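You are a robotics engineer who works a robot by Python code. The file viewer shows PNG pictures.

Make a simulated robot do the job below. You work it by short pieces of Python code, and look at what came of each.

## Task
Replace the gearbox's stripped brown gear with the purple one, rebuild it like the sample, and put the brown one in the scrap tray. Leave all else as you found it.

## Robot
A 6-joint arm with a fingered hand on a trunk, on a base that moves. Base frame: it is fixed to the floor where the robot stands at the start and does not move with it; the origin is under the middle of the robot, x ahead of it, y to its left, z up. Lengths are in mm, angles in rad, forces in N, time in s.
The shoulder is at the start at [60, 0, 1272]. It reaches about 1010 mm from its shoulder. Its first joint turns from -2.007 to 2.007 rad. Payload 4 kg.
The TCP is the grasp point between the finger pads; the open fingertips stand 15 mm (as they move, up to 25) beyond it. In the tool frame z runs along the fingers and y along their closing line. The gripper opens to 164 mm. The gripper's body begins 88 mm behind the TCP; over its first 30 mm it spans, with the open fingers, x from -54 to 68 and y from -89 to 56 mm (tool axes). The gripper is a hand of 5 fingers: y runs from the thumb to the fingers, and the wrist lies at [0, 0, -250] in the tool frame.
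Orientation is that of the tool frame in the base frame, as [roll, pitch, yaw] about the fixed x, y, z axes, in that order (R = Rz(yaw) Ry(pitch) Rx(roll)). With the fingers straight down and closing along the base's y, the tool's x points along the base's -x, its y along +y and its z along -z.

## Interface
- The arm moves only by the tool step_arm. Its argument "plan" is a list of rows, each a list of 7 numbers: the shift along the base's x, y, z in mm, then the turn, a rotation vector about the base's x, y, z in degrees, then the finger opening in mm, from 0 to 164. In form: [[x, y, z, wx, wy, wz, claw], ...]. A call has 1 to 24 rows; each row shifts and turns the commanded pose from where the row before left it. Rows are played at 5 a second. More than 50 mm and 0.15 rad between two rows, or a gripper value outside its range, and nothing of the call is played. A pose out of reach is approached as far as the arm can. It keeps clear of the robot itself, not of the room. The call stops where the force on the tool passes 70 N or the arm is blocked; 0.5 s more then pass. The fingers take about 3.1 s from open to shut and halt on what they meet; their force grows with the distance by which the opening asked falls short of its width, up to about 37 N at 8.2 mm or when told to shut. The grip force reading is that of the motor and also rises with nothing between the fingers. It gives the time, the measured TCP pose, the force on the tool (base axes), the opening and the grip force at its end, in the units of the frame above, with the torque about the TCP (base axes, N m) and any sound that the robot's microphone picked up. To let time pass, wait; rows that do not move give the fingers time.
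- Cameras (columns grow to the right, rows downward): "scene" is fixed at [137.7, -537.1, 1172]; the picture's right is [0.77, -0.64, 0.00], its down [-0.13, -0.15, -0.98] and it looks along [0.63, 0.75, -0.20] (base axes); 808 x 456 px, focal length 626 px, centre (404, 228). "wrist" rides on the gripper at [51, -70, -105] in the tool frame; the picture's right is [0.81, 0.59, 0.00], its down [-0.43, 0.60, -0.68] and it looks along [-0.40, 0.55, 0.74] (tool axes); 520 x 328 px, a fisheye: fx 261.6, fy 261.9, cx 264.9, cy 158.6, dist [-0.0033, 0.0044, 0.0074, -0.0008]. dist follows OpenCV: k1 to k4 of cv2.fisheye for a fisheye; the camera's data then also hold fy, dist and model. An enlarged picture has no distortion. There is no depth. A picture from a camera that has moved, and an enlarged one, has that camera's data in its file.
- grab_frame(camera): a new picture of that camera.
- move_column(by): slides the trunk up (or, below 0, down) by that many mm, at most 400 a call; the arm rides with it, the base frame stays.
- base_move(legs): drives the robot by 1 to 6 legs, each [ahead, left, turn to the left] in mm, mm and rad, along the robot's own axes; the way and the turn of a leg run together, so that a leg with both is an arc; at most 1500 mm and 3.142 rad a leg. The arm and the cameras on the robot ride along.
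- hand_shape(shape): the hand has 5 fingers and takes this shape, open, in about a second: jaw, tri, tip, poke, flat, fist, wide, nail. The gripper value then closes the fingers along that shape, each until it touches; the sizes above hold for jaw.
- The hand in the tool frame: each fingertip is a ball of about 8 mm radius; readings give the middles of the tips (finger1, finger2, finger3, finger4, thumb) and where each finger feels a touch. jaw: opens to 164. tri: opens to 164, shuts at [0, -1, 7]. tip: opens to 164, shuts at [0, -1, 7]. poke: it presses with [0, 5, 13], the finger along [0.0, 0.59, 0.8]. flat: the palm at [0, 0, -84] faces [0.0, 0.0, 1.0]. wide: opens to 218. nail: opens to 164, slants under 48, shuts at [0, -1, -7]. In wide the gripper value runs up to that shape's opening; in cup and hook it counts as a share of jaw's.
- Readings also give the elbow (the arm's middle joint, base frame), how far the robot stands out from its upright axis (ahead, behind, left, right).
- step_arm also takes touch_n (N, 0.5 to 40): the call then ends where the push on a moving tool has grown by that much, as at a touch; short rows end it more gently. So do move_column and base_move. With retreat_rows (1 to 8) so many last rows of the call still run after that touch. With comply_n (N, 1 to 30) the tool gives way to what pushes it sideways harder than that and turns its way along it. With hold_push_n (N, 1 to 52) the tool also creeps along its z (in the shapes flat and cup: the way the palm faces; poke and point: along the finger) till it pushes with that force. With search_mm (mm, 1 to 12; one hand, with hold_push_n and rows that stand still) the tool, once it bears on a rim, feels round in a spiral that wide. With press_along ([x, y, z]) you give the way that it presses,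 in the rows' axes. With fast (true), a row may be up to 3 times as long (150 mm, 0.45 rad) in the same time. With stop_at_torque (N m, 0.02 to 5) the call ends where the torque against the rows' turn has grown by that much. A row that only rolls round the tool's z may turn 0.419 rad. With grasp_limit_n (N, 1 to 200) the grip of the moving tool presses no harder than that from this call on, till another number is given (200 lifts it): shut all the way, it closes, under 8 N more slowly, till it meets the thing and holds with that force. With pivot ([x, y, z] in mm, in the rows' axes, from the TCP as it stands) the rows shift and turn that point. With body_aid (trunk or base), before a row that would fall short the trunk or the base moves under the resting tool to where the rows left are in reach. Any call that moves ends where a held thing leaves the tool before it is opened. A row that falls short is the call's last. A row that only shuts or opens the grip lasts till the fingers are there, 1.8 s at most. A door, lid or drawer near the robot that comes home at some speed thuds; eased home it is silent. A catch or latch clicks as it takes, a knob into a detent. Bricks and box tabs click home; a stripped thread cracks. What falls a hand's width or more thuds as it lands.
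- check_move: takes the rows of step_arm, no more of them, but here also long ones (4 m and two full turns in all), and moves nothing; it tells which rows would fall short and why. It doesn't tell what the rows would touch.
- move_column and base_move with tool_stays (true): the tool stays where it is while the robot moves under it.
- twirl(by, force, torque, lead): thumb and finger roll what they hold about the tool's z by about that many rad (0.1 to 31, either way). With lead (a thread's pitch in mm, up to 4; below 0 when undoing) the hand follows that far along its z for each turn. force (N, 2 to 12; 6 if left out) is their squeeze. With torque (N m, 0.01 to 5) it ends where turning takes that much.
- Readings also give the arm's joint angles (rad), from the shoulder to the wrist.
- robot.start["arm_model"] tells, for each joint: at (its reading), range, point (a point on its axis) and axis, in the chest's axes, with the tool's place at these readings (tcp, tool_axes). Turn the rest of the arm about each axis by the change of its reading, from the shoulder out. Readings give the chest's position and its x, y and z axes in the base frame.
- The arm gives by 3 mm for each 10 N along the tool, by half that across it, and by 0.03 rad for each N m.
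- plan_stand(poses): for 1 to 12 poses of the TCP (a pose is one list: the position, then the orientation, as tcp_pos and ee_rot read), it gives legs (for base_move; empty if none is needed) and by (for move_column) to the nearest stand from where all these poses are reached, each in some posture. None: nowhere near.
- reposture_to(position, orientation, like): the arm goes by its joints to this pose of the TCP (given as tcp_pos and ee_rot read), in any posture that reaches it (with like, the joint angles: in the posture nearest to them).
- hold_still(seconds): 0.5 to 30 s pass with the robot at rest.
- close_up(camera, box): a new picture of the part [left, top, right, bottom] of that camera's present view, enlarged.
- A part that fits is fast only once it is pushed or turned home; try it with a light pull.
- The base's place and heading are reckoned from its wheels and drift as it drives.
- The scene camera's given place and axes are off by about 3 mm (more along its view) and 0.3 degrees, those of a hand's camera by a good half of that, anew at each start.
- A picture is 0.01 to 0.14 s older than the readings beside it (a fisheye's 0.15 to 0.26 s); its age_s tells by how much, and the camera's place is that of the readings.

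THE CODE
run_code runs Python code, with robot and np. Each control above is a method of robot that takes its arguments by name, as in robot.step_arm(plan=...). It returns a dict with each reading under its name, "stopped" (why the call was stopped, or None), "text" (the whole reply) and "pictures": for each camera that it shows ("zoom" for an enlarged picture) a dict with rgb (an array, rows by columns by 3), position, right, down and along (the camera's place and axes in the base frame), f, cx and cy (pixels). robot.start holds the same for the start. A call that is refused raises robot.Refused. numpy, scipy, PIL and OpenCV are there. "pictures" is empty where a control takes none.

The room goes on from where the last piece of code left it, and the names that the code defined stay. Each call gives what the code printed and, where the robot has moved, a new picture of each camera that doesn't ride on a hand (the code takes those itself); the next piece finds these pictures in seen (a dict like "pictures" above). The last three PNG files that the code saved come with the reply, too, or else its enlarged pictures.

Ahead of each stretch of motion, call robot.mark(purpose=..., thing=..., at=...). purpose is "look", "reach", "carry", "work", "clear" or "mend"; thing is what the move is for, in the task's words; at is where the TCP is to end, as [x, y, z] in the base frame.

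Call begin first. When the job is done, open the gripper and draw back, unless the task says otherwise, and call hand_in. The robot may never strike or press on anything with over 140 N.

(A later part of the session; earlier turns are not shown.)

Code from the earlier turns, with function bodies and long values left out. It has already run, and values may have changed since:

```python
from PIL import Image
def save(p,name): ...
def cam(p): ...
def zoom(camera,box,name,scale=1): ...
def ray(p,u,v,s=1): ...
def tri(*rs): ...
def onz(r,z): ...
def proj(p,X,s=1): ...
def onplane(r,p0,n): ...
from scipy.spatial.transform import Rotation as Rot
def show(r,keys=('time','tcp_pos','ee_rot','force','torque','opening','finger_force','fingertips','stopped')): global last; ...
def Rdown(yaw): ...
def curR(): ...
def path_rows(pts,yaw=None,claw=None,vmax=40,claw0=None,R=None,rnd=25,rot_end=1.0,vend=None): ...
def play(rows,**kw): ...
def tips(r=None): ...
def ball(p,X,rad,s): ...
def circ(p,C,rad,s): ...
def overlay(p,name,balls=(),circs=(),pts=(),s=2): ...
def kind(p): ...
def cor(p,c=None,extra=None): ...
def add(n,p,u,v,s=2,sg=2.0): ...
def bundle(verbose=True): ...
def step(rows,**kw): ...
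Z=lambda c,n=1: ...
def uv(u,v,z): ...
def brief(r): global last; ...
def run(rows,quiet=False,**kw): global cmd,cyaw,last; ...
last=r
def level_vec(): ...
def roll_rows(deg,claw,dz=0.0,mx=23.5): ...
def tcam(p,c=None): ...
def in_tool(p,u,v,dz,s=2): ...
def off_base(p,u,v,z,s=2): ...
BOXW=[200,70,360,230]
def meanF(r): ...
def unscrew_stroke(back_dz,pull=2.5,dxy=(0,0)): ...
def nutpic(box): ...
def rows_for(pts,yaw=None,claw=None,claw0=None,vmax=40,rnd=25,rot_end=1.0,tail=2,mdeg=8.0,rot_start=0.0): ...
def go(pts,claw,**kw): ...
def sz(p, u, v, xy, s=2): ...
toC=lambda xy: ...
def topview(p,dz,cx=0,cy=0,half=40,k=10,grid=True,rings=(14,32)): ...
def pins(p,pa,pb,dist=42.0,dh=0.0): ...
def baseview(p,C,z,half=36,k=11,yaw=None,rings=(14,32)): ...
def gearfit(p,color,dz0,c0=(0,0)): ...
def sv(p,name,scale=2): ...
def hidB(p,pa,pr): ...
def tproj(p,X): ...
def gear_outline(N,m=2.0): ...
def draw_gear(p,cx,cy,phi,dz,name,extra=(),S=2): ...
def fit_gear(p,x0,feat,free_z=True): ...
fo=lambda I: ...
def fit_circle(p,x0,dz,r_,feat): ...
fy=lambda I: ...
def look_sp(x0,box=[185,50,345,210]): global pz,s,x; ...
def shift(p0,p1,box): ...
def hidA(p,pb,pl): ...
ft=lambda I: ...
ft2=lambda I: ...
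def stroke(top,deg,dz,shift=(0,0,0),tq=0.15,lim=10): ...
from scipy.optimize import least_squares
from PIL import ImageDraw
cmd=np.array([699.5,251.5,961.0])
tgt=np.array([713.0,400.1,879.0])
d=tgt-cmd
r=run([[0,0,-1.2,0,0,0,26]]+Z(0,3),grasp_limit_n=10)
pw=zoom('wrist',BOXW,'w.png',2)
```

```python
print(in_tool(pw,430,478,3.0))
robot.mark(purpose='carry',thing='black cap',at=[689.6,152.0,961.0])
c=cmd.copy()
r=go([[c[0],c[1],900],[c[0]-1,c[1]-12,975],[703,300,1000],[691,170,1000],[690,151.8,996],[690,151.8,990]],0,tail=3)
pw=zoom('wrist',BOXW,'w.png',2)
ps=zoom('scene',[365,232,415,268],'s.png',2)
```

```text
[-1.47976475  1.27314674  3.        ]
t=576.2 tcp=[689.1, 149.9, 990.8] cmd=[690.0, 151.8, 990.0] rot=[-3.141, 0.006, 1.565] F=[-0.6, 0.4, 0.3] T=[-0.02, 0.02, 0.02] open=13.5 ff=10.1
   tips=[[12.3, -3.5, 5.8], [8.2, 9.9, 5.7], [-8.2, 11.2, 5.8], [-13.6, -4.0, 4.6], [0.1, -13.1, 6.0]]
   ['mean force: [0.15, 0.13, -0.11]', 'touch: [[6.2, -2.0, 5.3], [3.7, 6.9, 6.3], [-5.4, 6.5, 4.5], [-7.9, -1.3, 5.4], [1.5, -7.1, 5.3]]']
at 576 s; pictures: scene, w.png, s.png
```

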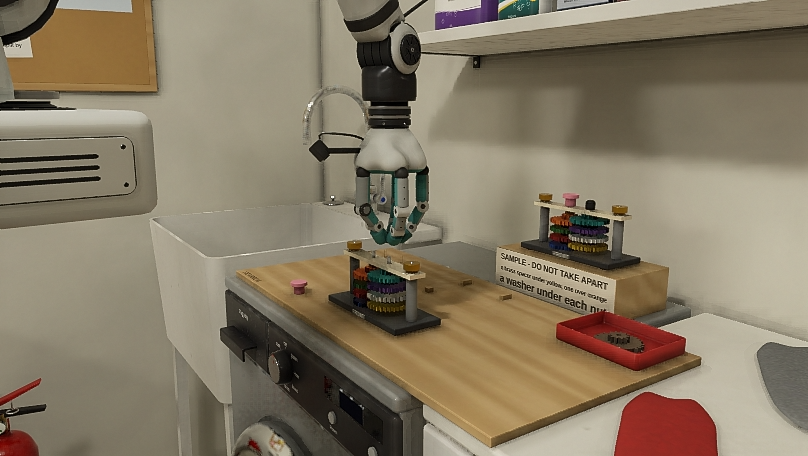

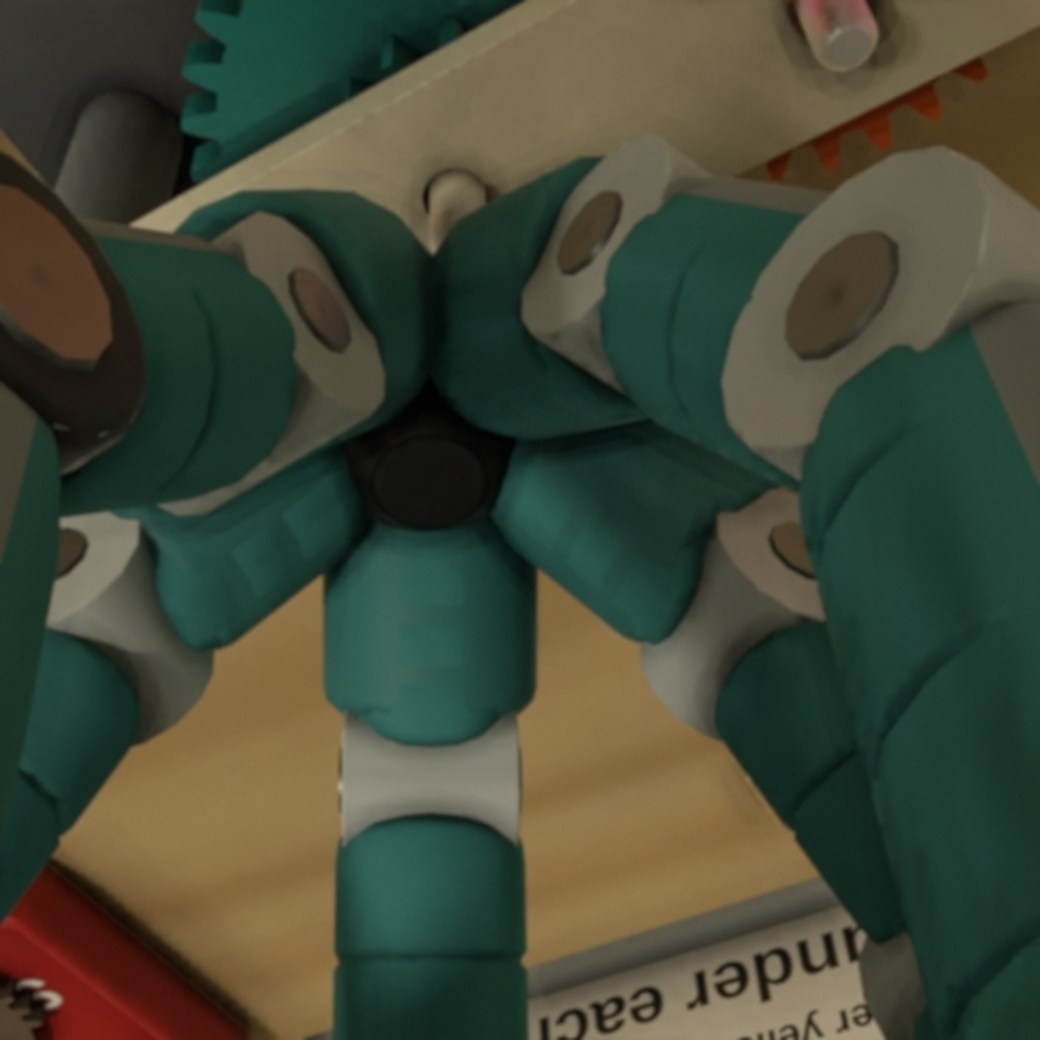

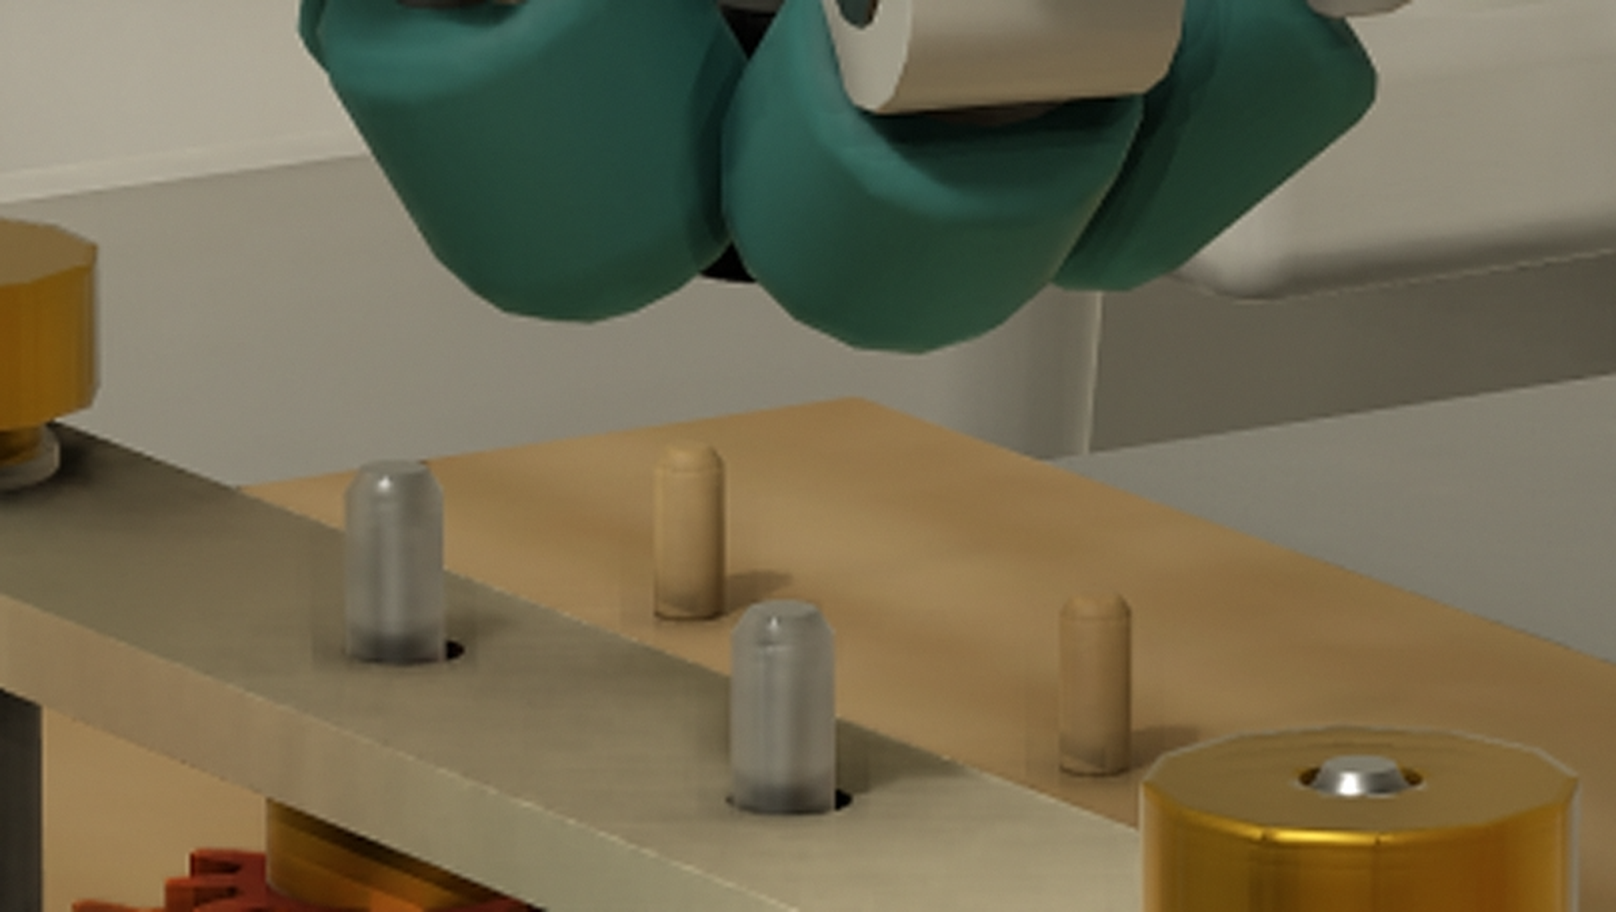

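```python
pw2=zoom('wrist',[245,90,290,160],'w2.png',2)
a=pw2['rgb'].astype(float); a=np.clip((a/255)**0.5*255*1.3,0,255).astype(np.uint8)
Image.fromarray(a).resize((a.shape[1]*2,a.shape[0]*2),Image.LANCZOS).save('w2.png')
ps2=zoom('scene',[374,226,404,256],'s2.png',2)
T=np.array(last['tcp_pos'])
im=Image.fromarray(np.clip((ps2['rgb']/255)**0.6*255*1.1,0,255).astype(np.uint8)).resize((1616,912),Image.LANCZOS); dr=ImageDraw.Draw(im)
for rad,dz,col in [(8,14.8,'red'),(8,3,'yellow'),(4.8,0.2,'cyan')]:
    dr.line([tuple(proj(cor(ps2),T+[rad*np.cos(t),rad*np.sin(t),-dz],2)) for t in np.linspace(0,6.29,60)],fill=col)
im.save('s2.png')
print(sz(ps,783,607,T[:2]))
```

```text
(np.float64(955.0), -1.4)
at 576 s; pictures: w2.png, s2.png
```

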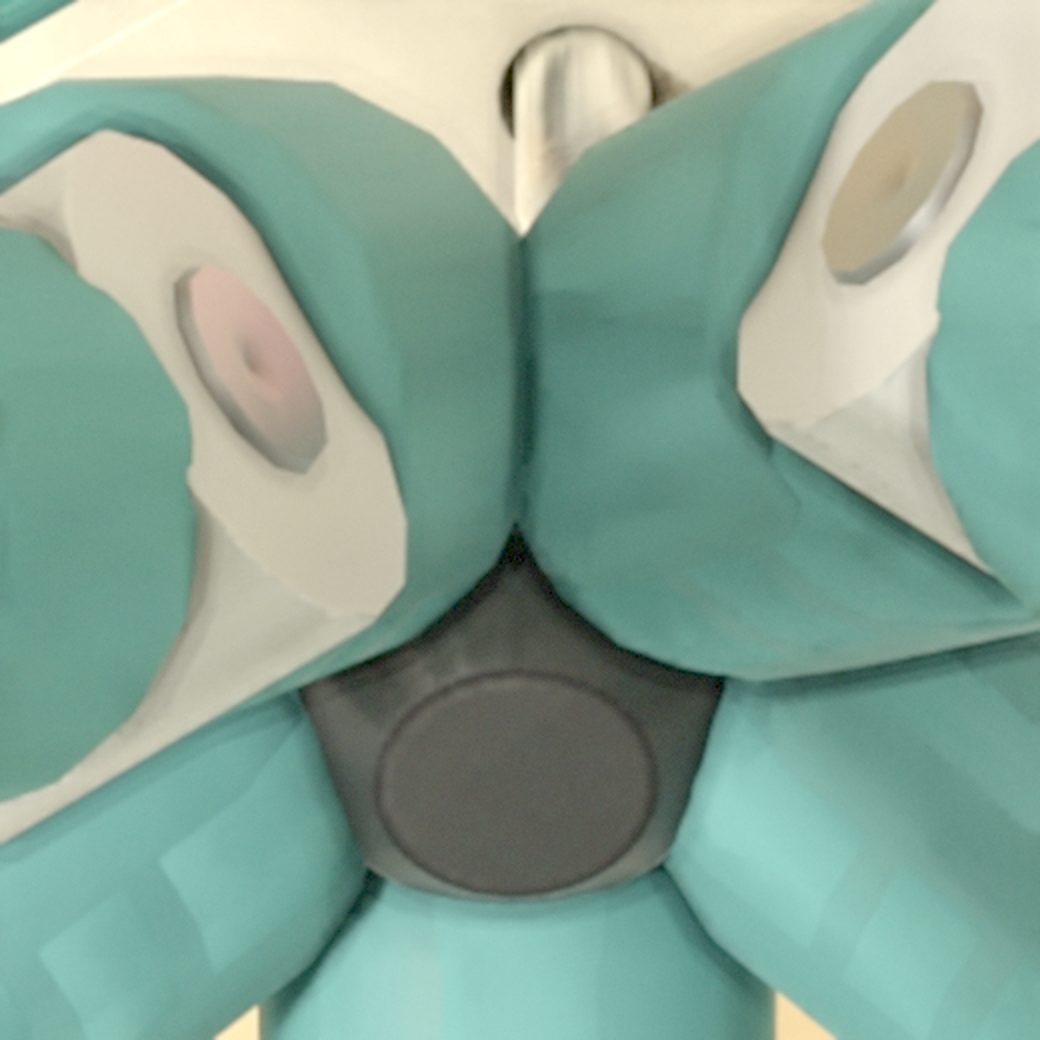

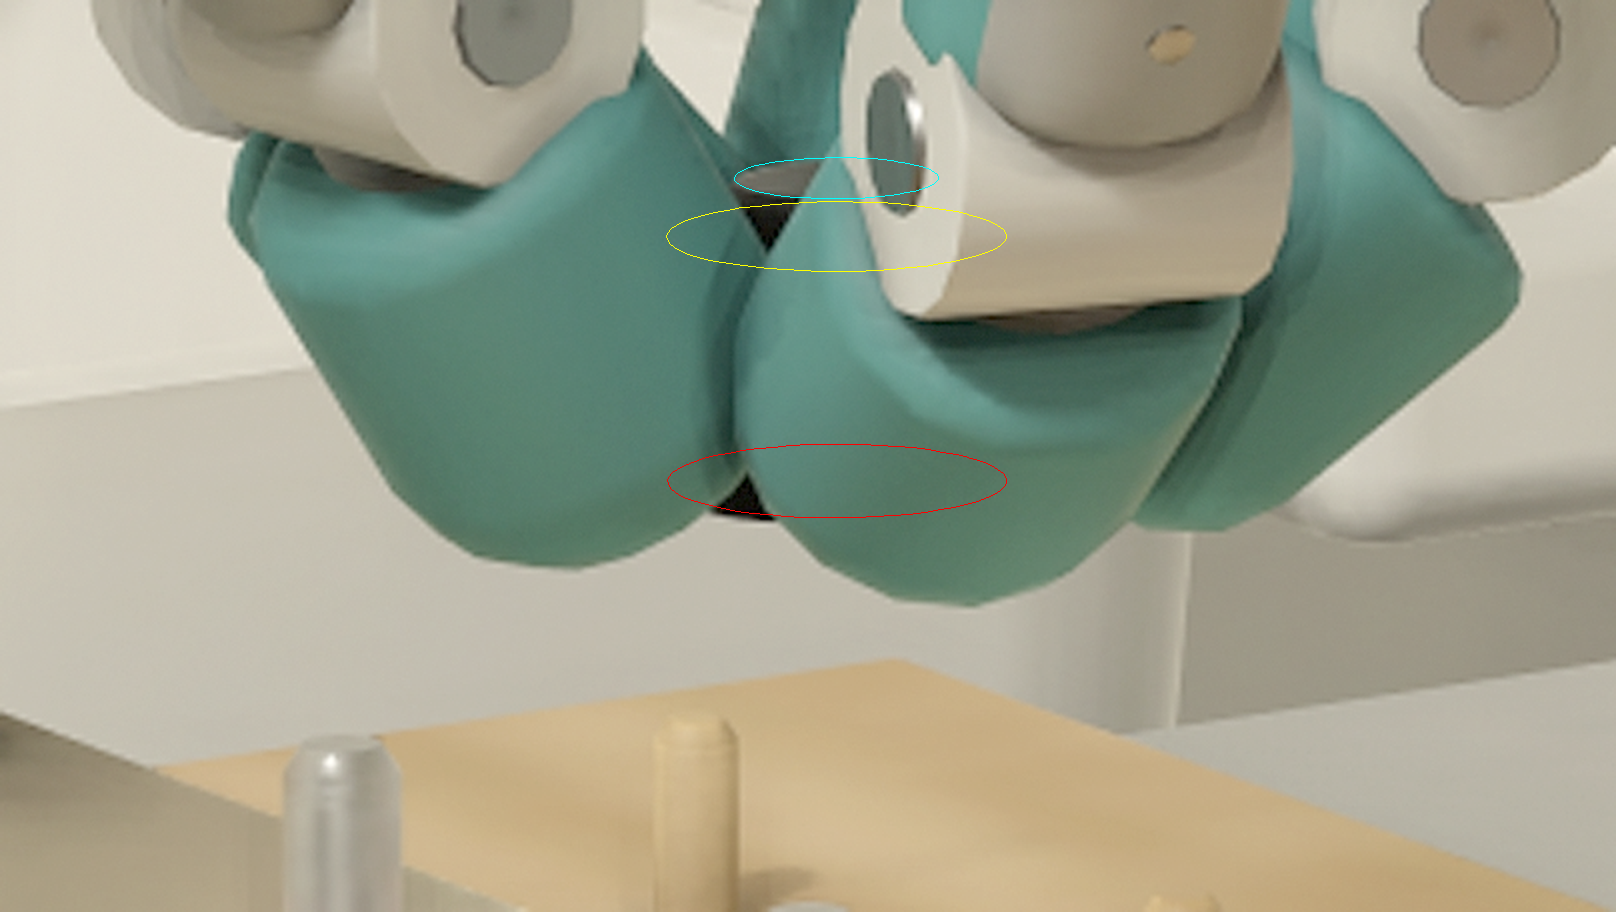

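```python
dzp=T[2]-942.8
P=np.array([in_tool(pw2,u,v,dzp) for u,v in [(514,85),(520,58),(545,34),(580,27),(615,36),(645,65),(653,92)]])
s=least_squares(lambda c:np.linalg.norm(P[:,:2]-c,axis=1)-3.0,[0,0]); print('shaft base',s.x,s.fun.round(2))
Pc=np.array([in_tool(pw2,u,v,0.4) for u,v in [(378,783),(656,783),(517,671),(517,895),(418,704),(616,704),(418,862),(616,862)]])
print(Pc.round(2), Pc.mean(0))
Rm=Rot.from_euler('xyz',last['ee_rot']).as_matrix()
SB=T+Rm@np.array([*s.x,dzp]); print('B by wrist',SB, 'tool axis at cap bottom',T+Rm@[0,0,15])
print('A by wrist',T+Rm@in_tool(pw,847,46,T[2]-954.0))
for xy in [SB[:2]]: print(sz(ps,783,607,xy),sz(ps,783,800,xy))
```

```text
shaft base [3.07708347 0.4382331 ] [ 0.04  0.13  0.1  -0.05 -0.1   0.02  0.23]
[[-4.58 -3.07  0.4 ]
 [ 3.52  2.82  0.4 ]
 [ 2.41 -4.23  0.4 ]
 [-3.62  4.2   0.4 ]
 [-1.27 -5.1   0.4 ]
 [ 4.39 -0.98  0.4 ]
 [-5.63  0.77  0.4 ]
 [ 0.24  5.03  0.4 ]] [-0.56868365 -0.07145152  0.4       ]
B by wrist [689.52594479 152.68660621 942.78215032] tool axis at cap bottom [689.09058868 149.8100536  975.80027263]
A by wrist [693.61430692 194.57553403 953.72860026]
(np.float64(954.4), 0.0) (np.float64(943.1), 0.0)
at 576 s; pictures: none, as the robot has not moved
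```

```python
r=run([[0.3,1.2,-5,0,0,0,0],[0.2,0.8,-7,0,0,0,0],[0,0,-4,0,0,0,0],[0,0,-1.5,0,0,0,0]]+Z(0,3))
T=np.array(last['tcp_pos'])
ps2=zoom('scene',[374,238,404,268],'s2.png',1)
pw=zoom('wrist',BOXW,'w.png',1)
```

```text
t=577.7 tcp=[689.5, 155.1, 973.3] cmd=[690.5, 153.8, 972.5] rot=[-3.139, 0.006, 1.567] F=[1.1, 0.0, -0.7] T=[0.01, 0.0, -0.02] open=13.6 ff=10.2
   tips=[[12.3, -3.5, 5.8], [8.0, 11.1, 6.2], [-8.2, 11.2, 5.8], [-13.6, -4.0, 4.6], [0.1, -13.1, 6.0]]
   ['mean force: [-0.56, -0.04, -0.03]', 'touch: [[7.5, -1.9, 5.0], [4.4, 6.4, 6.3], [-6.0, 6.2, 4.5], [-8.0, -2.7, 4.9], [1.1, -7.7, 4.7]]']
at 578 s; pictures: scene, s2.png, w.png
```

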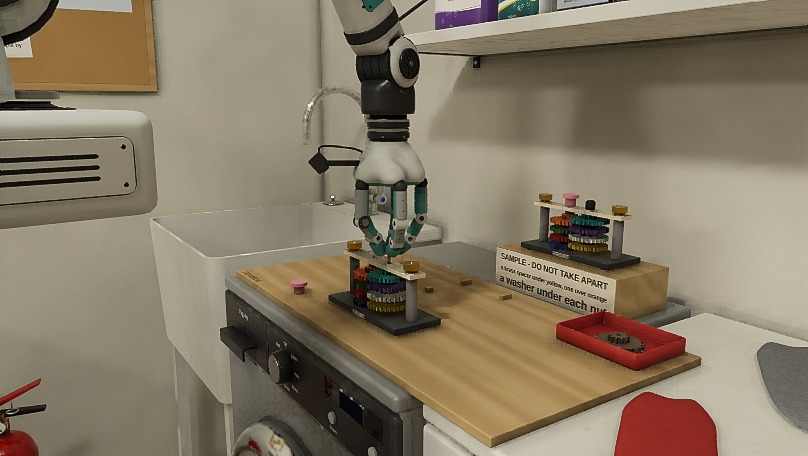

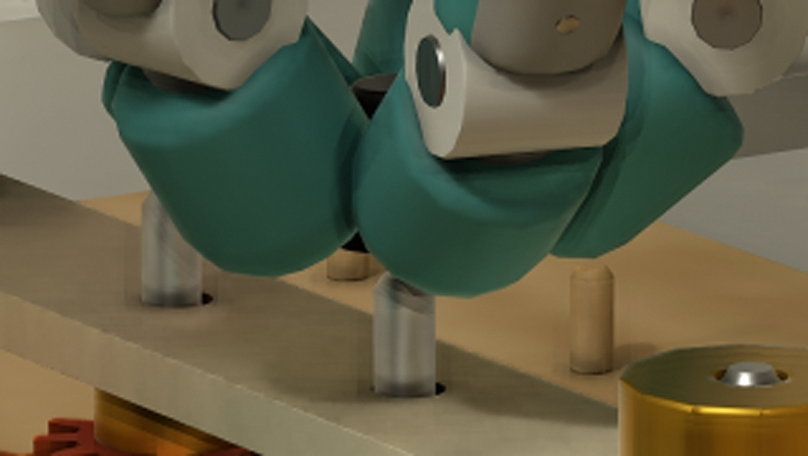

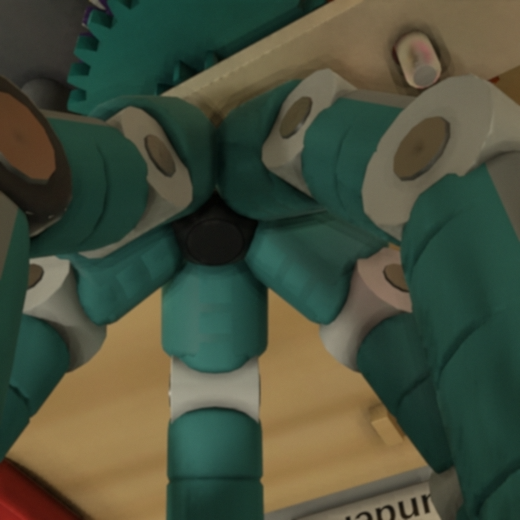

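```python
pw=zoom('wrist',BOXW,'w.png',2)
Rm=Rot.from_euler('xyz',last['ee_rot']).as_matrix()
print('A by wrist',T+Rm@in_tool(pw,854,144,T[2]-954.0))
im=Image.fromarray(np.clip((ps2['rgb']/255)**0.6*255*1.1,0,255).astype(np.uint8)).resize((1616,912),Image.LANCZOS); dr=ImageDraw.Draw(im)
for rad,dz,col in [(8,14.8,'red'),(8,3,'yellow'),(4.8,0.2,'cyan')]:
    dr.line([tuple(proj(cor(ps2),T+[rad*np.cos(t),rad*np.sin(t),-dz],2)) for t in np.linspace(0,6.29,60)],fill=col)
dr.line([tuple(proj(cor(ps2),T+[0,0,-dz],2)) for dz in (0,30)],fill='red')
im.save('s2.png')
```

```text
A by wrist [693.10371553 197.04815618 953.73888507]
at 578 s; pictures: w.png, s2.png
```

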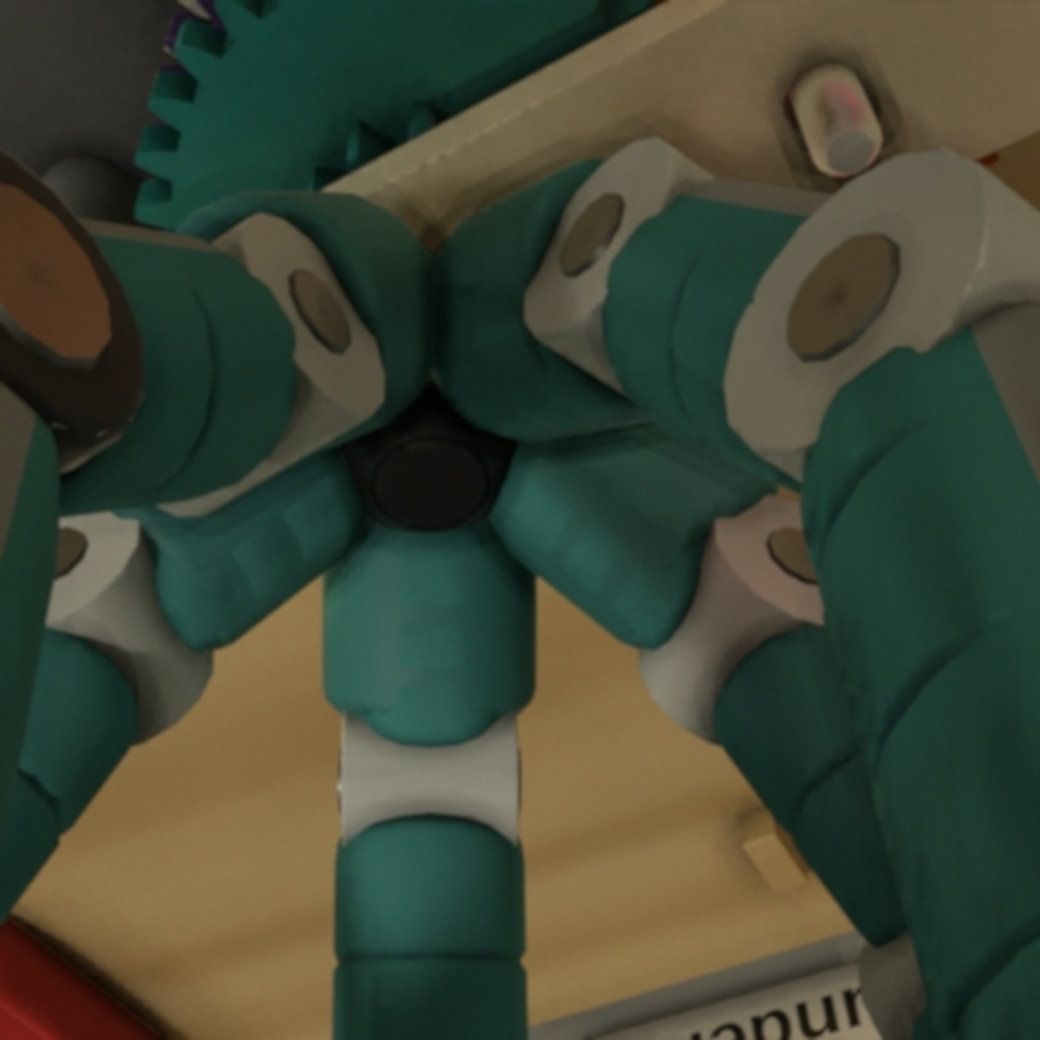

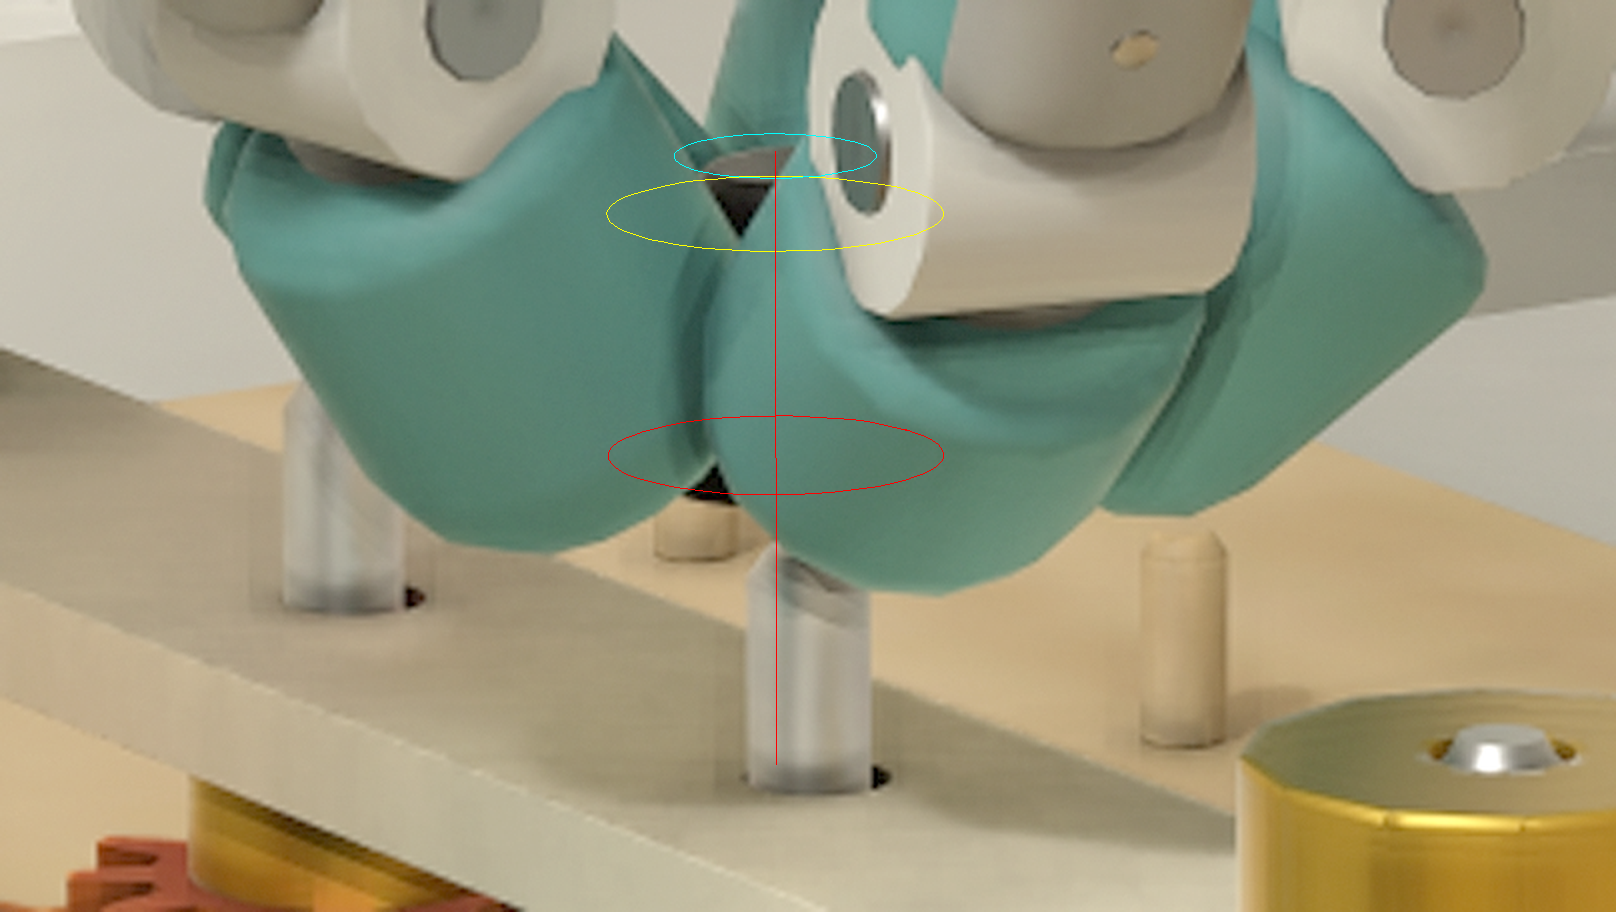

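```python
AT=Rm@in_tool(pw,851,152,972.9-954.0); print('A-T',AT)
e=AT[:2]-np.array([4.0,41.3]); print('err',e)
e=np.clip(e*0.6,-0.6,0.6)
r=run([[e[0],e[1],-1.5,0,0,0,0]]+[[0,0,-1.5,0,0,0,0]]*7+Z(0,2),touch_n=4)
ps2=zoom('scene',[374,238,404,268],'s2.png',1)
pw=zoom('wrist',BOXW,'w.png',2)
```

```text
A-T [  3.90194914  41.43706933 -19.1588249 ]
err [-0.09805086  0.13706933]
t=579.9 tcp=[690.6, 154.8, 961.0] cmd=[690.4, 153.9, 960.5] rot=[-3.139, 0.006, 1.567] F=[-0.9, -1.7, 0.3] T=[-0.01, 0.03, -0.03] open=13.6 ff=9.9
   tips=[[12.3, -3.5, 5.8], [7.8, 10.1, 5.8], [-8.2, 11.2, 5.8], [-13.6, -4.0, 4.6], [0.1, -13.1, 6.0]]
   ['mean force: [-1.28, -0.59, 0.59]', 'touch: [[7.1, -1.7, 5.4], [3.9, 7.2, 5.4], [-5.3, 7.2, 6.1], [-8.1, -2.8, 4.4], [1.1, -7.6, 6.3]]']
at 580 s; pictures: scene, s2.png, w.png
```

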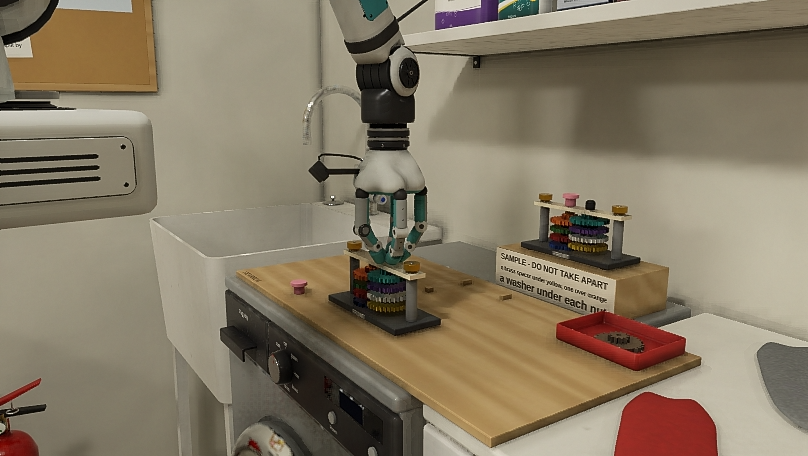

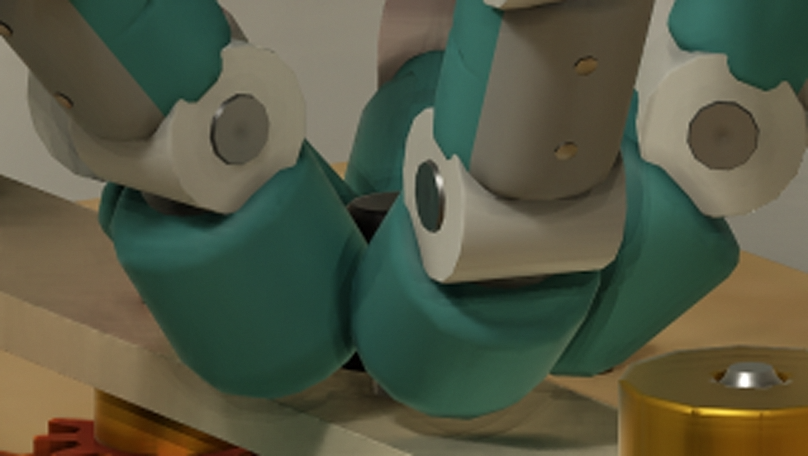

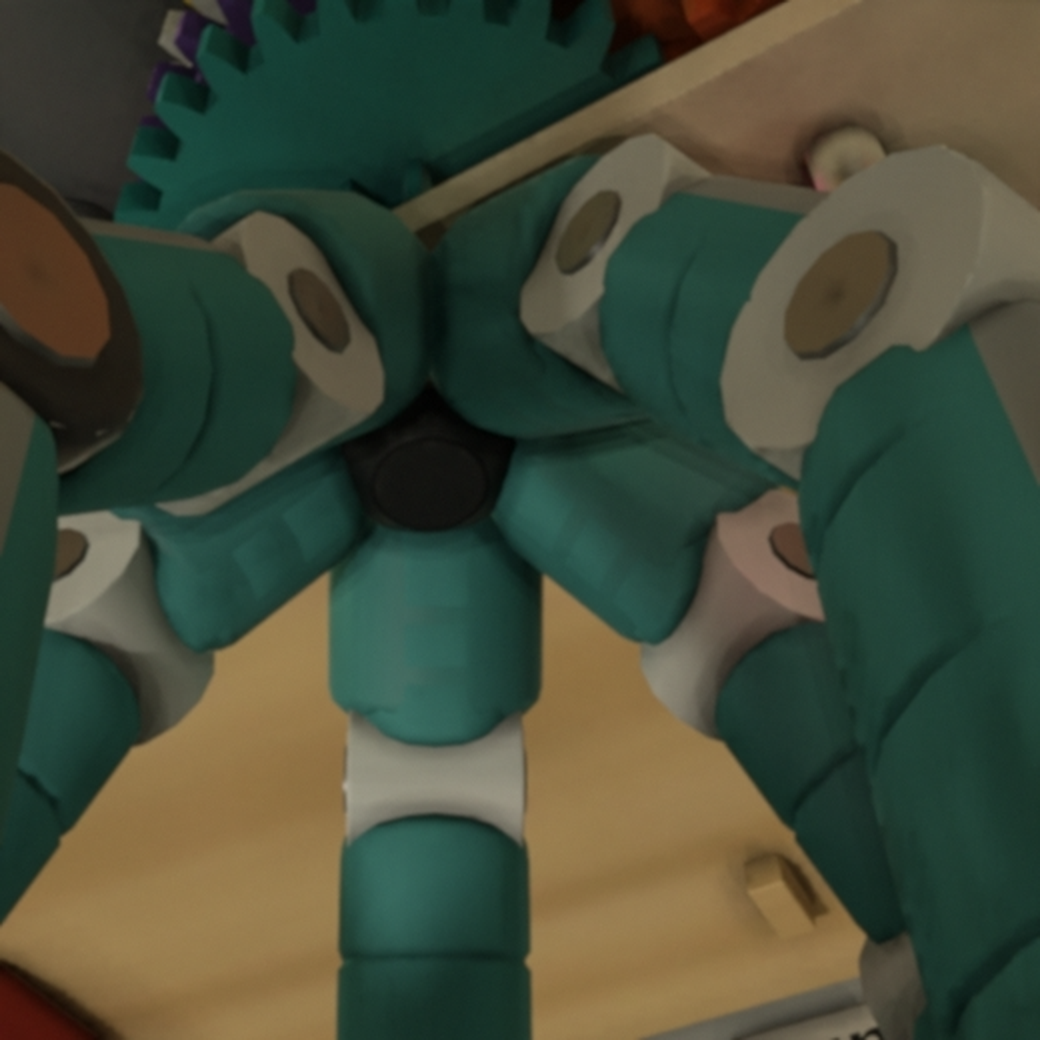

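```python
robot.mark(purpose='work',thing='black cap',at=[690.0,153.0,974.0])
run(Z(24,2),quiet=True)
r=run([[-0.3,-0.3,5,0,0,0,24],[-0.2,-0.3,9,0,0,0,24],[0,0,5,0,0,0,24],[0,0,1.5,0,0,0,0]]+Z(0,2),grasp_limit_n=200)
ps2=zoom('scene',[374,238,404,268],'s2.png',2)
pw=zoom('wrist',BOXW,'w.png',2)
```

```text
t=581.3 tcp=[691.0, 155.1, 961.0] cmd=[690.4, 153.9, 960.5] rot=[-3.14, 0.004, 1.566] F=[-0.3, 0.4, -0.4] T=[-0.02, 0.0, -0.01] open=23.9 ff=0.0
   tips=[[17.4, -6.2, 5.5], [11.0, 16.3, 6.4], [-10.5, 14.8, 6.5], [-18.8, -5.2, 6.0], [-0.3, -18.8, 6.0]]
   ['mean force: [-0.5, -0.52, 0.53]']
t=583.0 tcp=[689.0, 152.2, 982.7] cmd=[689.9, 153.3, 981.0] rot=[-3.139, 0.007, 1.566] F=[0.4, 0.6, 0.4] T=[0.0, 0.0, -0.01] open=0.0 ff=2.8
   tips=[[10.9, -2.3, 9.2], [7.3, 8.6, 9.7], [-7.3, 9.9, 8.0], [-10.8, -2.8, 10.2], [-1.0, -8.5, 9.3]]
   ['mean force: [0.15, 0.15, 0.02]']
at 583 s; pictures: scene, s2.png, w.png
```

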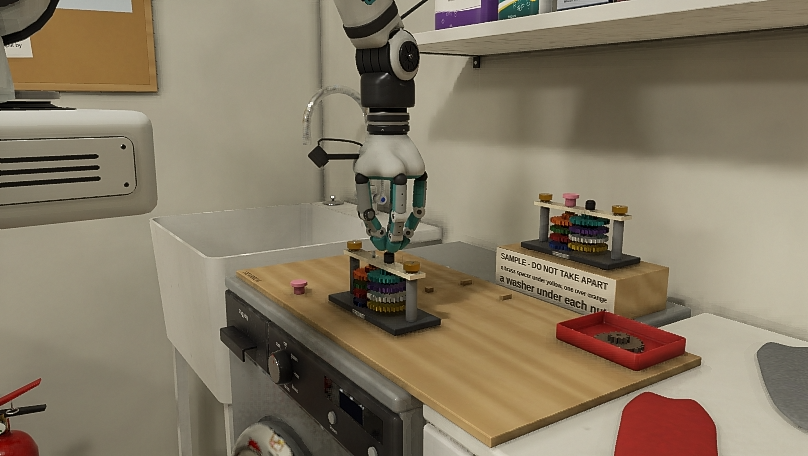

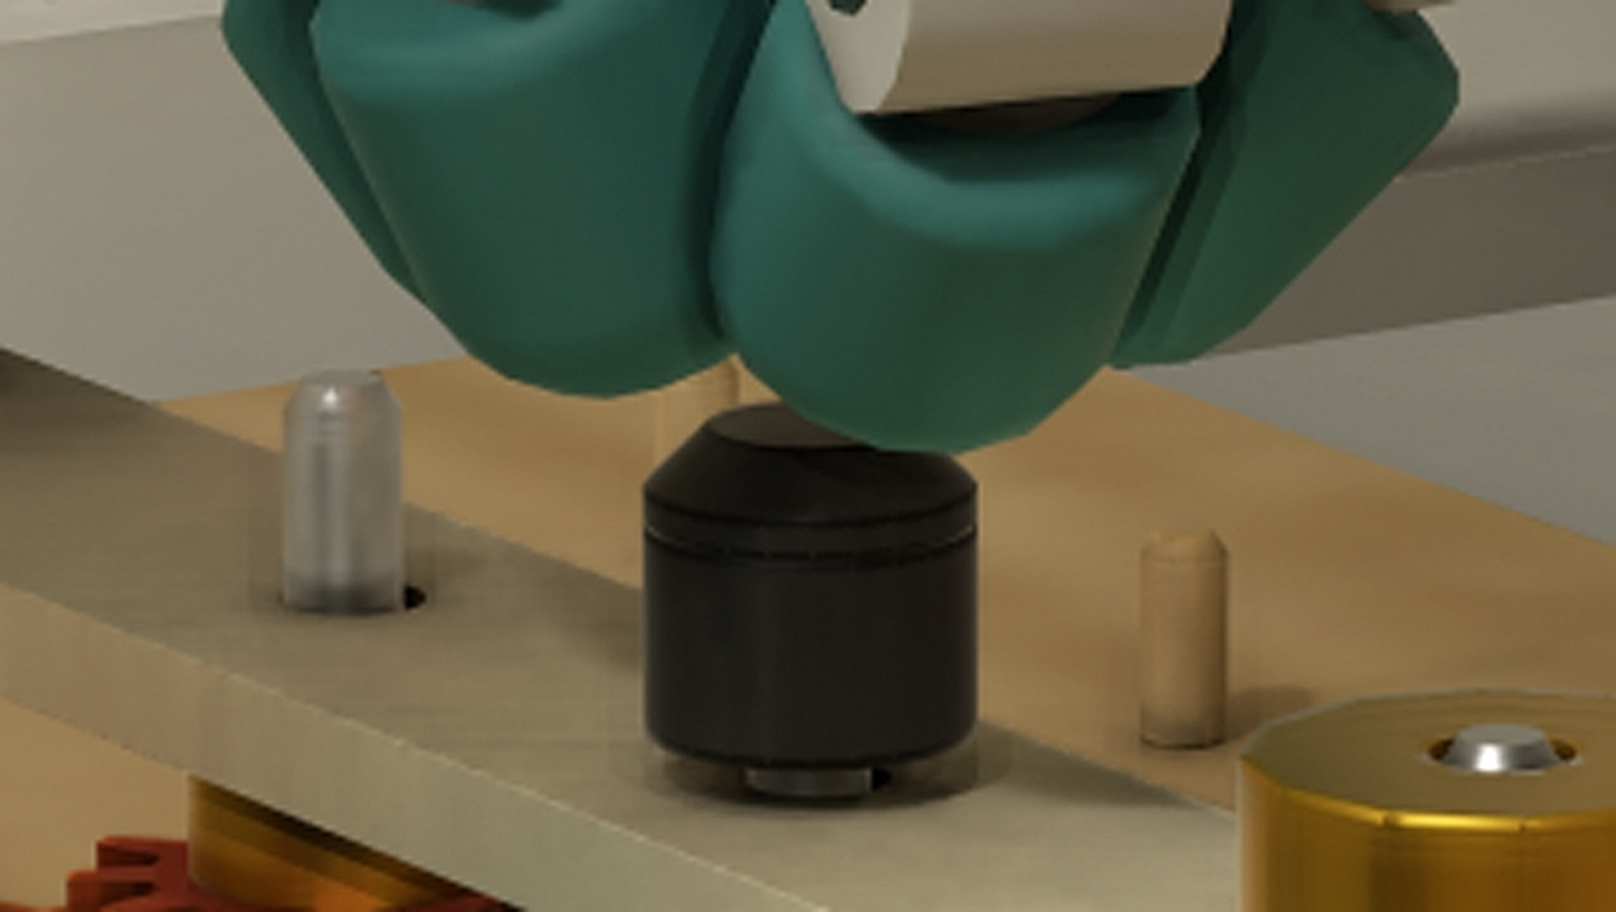

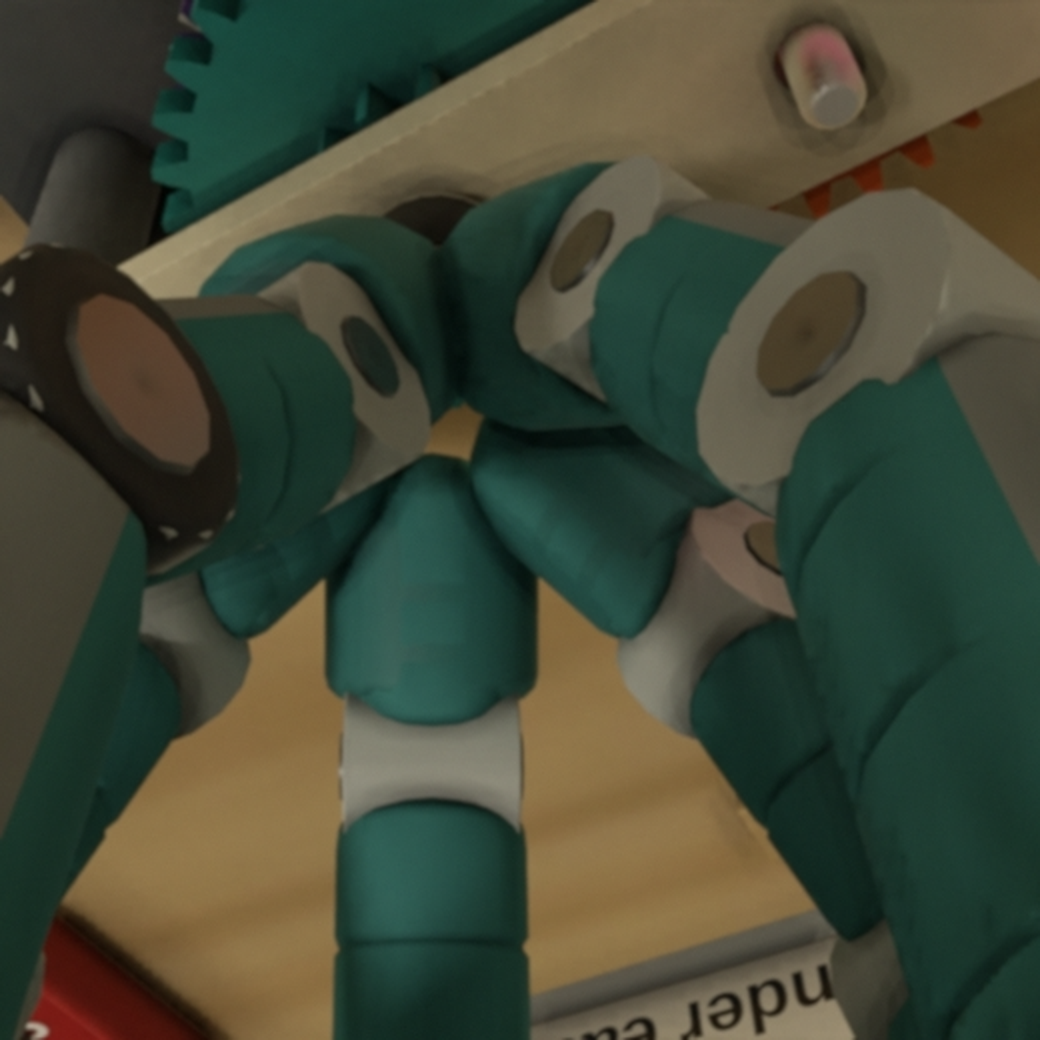

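```python
r=run([[0,0,-1.5,0,0,0,0]]*12,touch_n=20)
print(r['text'])
ps2=zoom('scene',[374,238,404,268],'s2.png',2)
```

```text
t=585.9 tcp=[689.2, 152.6, 973.9] cmd=[689.9, 153.3, 973.9] rot=[-3.139, 0.007, 1.566] F=[-0.9, -1.7, 4.2] T=[-0.02, 0.03, 0.01] open=0.0 ff=4.9
   tips=[[11.5, -1.6, 8.9], [5.6, 7.2, 8.7], [-6.1, 9.7, 7.9], [-9.7, -1.2, 10.8], [0.1, -5.4, 7.0]]
   ['heard: snap', "stopped in row 12: the force on the tool changed by as much as was asked; the commanded pose now lies on the row's line, as far along as the tool got"]
time: 585.9
tcp_pos: [689.2, 152.6, 973.9]
ee_rot: [-3.139, 0.007, 1.566]
force: [-0.9, -1.7, 4.2]
torque: [-0.02, 0.03, 0.01]
opening: 0.0
finger_force: 4.9
shape: jaw
fingertips: [[11.5, -1.6, 8.9], [5.6, 7.2, 8.7], [-6.1, 9.7, 7.9], [-9.7, -1.2, 10.8], [0.1, -5.4, 7.0]]
joint angles: [-0.187, 0.62, 0.0, 1.918, -0.01, 0.606, 0.201]
elbow: [430.7, 106.8, 1534.3]
joints allow a turn about the tool's z of: [2.793, -3.142]
trunk travel left (down, up): [-800.0, 190.0]
robot x, y, heading: [136.7, 60.8, 0.004]
stands out: [606.0, 350.0, 316.0, 315.0]
chest position: [140.8, 63.3, 1271.1]
chest axes: [[1.0, -0.0005, -0.0011], [0.0005, 1.0, -0.001], [0.0011, 0.001, 1.0]]
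heard: snap
stopped in row 12: the force on the tool changed by as much as was asked; the commanded pose now lies on the row's line, as far along as the tool got
at 586 s; pictures: scene, s2.png
```

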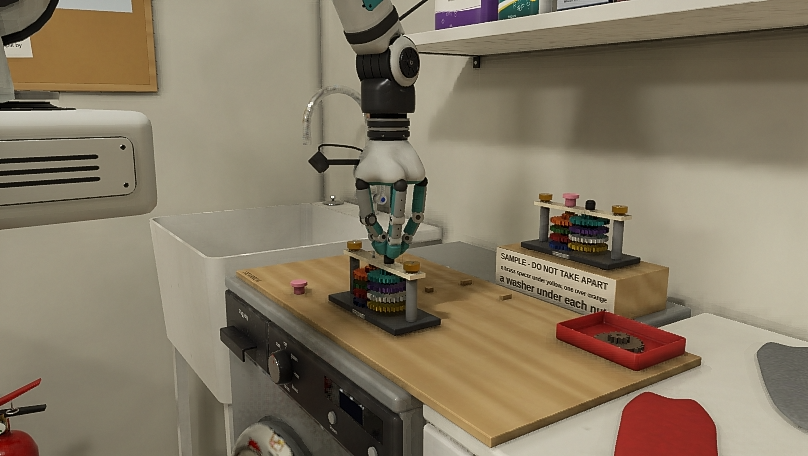

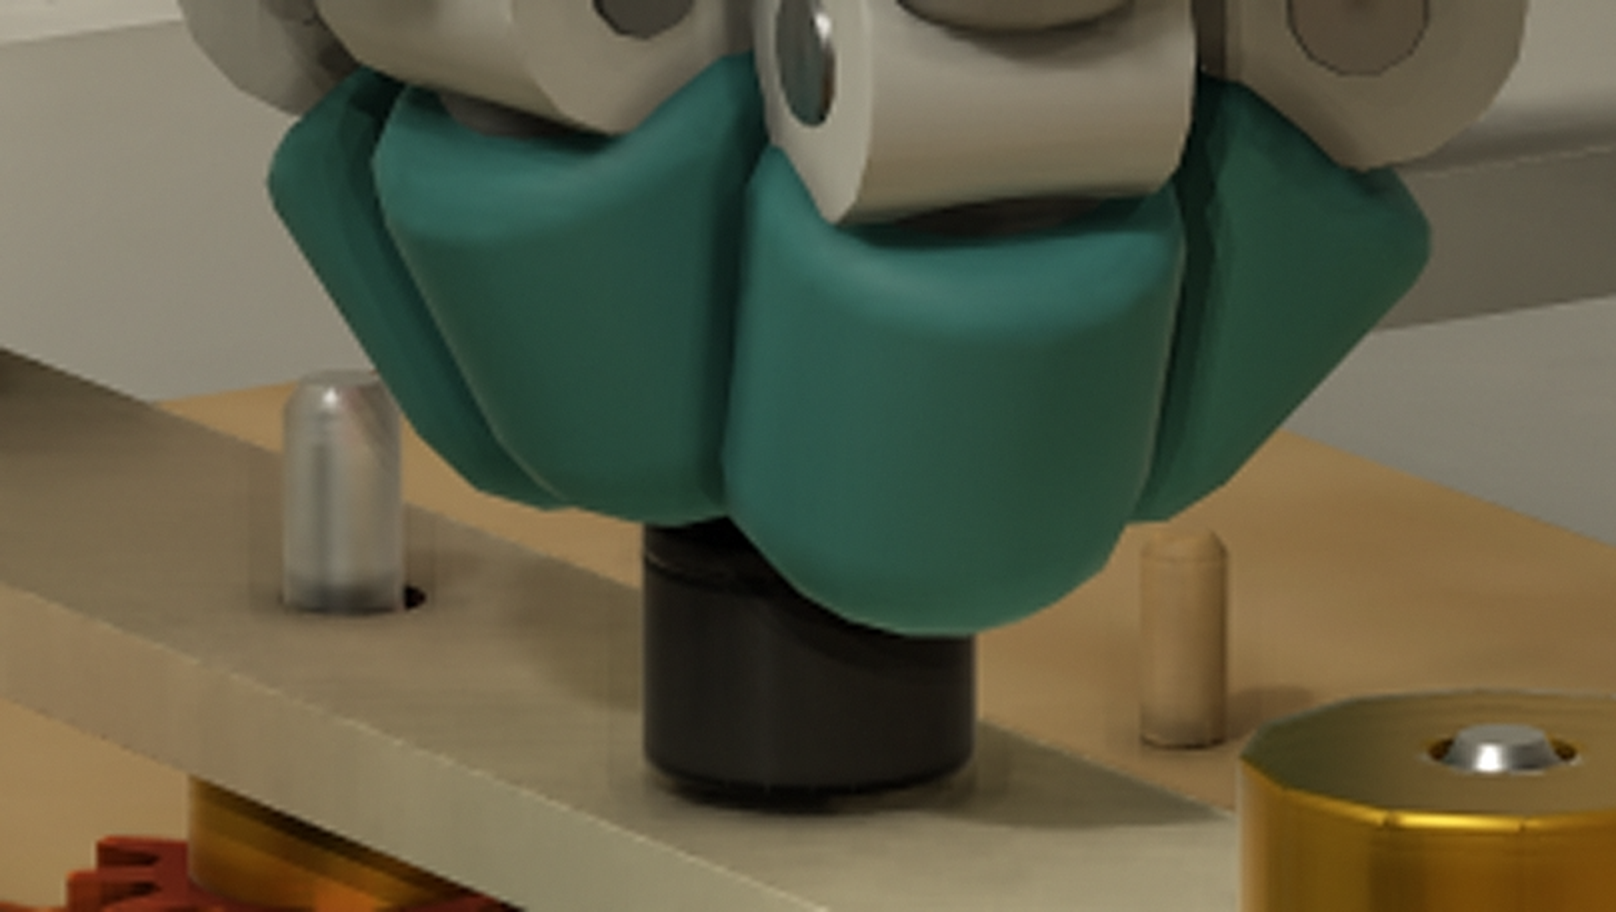

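```python
run([[0,0,2.5,0,0,0,28],[0,0,0,0,0,0,28],[0,0,0,0,0,0,28],[0,0,-5,0,0,0,28],[0,0,-6,0,0,0,28],[0,0,-3,0,0,0,28],[0,0,-1,0,0,0,28]])
run(Z(0,3),grasp_limit_n=4)
r=run([[0,0,0.8,0,0,0,0]]*5,touch_n=2.0)
ps2=zoom('scene',[374,238,404,268],'s2.png',2)
pw=zoom('wrist',BOXW,'w.png',1)
```

```text
t=587.3 tcp=[688.0, 154.8, 960.8] cmd=[689.9, 153.3, 961.4] rot=[-3.139, 0.007, 1.566] F=[-0.2, 0.5, 0.3] T=[0.02, -0.02, 0.01] open=27.8 ff=0.1
   tips=[[20.4, -7.3, 6.6], [12.9, 16.6, 5.8], [-12.5, 17.6, 6.1], [-21.7, -7.6, 6.2], [-0.3, -22.5, 6.7]]
   []
t=588.7 tcp=[688.3, 154.8, 961.0] cmd=[689.9, 153.3, 961.4] rot=[-3.139, 0.007, 1.566] F=[0.4, 0.6, 0.4] T=[0.02, 0.0, 0.02] open=8.9 ff=4.0
   tips=[[11.0, -3.7, 6.8], [9.2, 12.0, 6.5], [-8.7, 12.3, 7.1], [-13.1, -4.0, 5.7], [-0.5, -12.4, 7.4]]
   ['mean force: [0.0, 0.01, 0.27]', 'touch: [[6.8, -2.1, 6.4], [5.7, 7.5, 7.0], [-5.6, 8.0, 6.1], [-7.8, -1.6, 5.9], [-0.1, -6.7, 7.2]]']
t=589.8 tcp=[688.2, 154.7, 961.1] cmd=[689.9, 153.3, 961.4] rot=[-3.139, 0.006, 1.565] F=[1.2, 2.3, 0.5] T=[0.0, 0.01, 0.01] open=9.1 ff=3.9
   tips=[[11.0, -3.7, 6.8], [9.2, 12.0, 6.5], [-8.7, 12.3, 7.1], [-13.1, -4.0, 5.7], [-0.5, -12.4, 7.4]]
   ['touch: [[7.1, -2.1, 6.3], [5.0, 6.6, 7.0], [-5.9, 6.5, 5.7], [-7.6, -1.9, 5.9], [0.3, -6.9, 7.2]]', "stopped in row 3: the force on the tool changed by as much as was asked; the commanded pose now lies on the row's line, as far along as the tool got"]
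at 590 s; pictures: scene, s2.png, w.png
```

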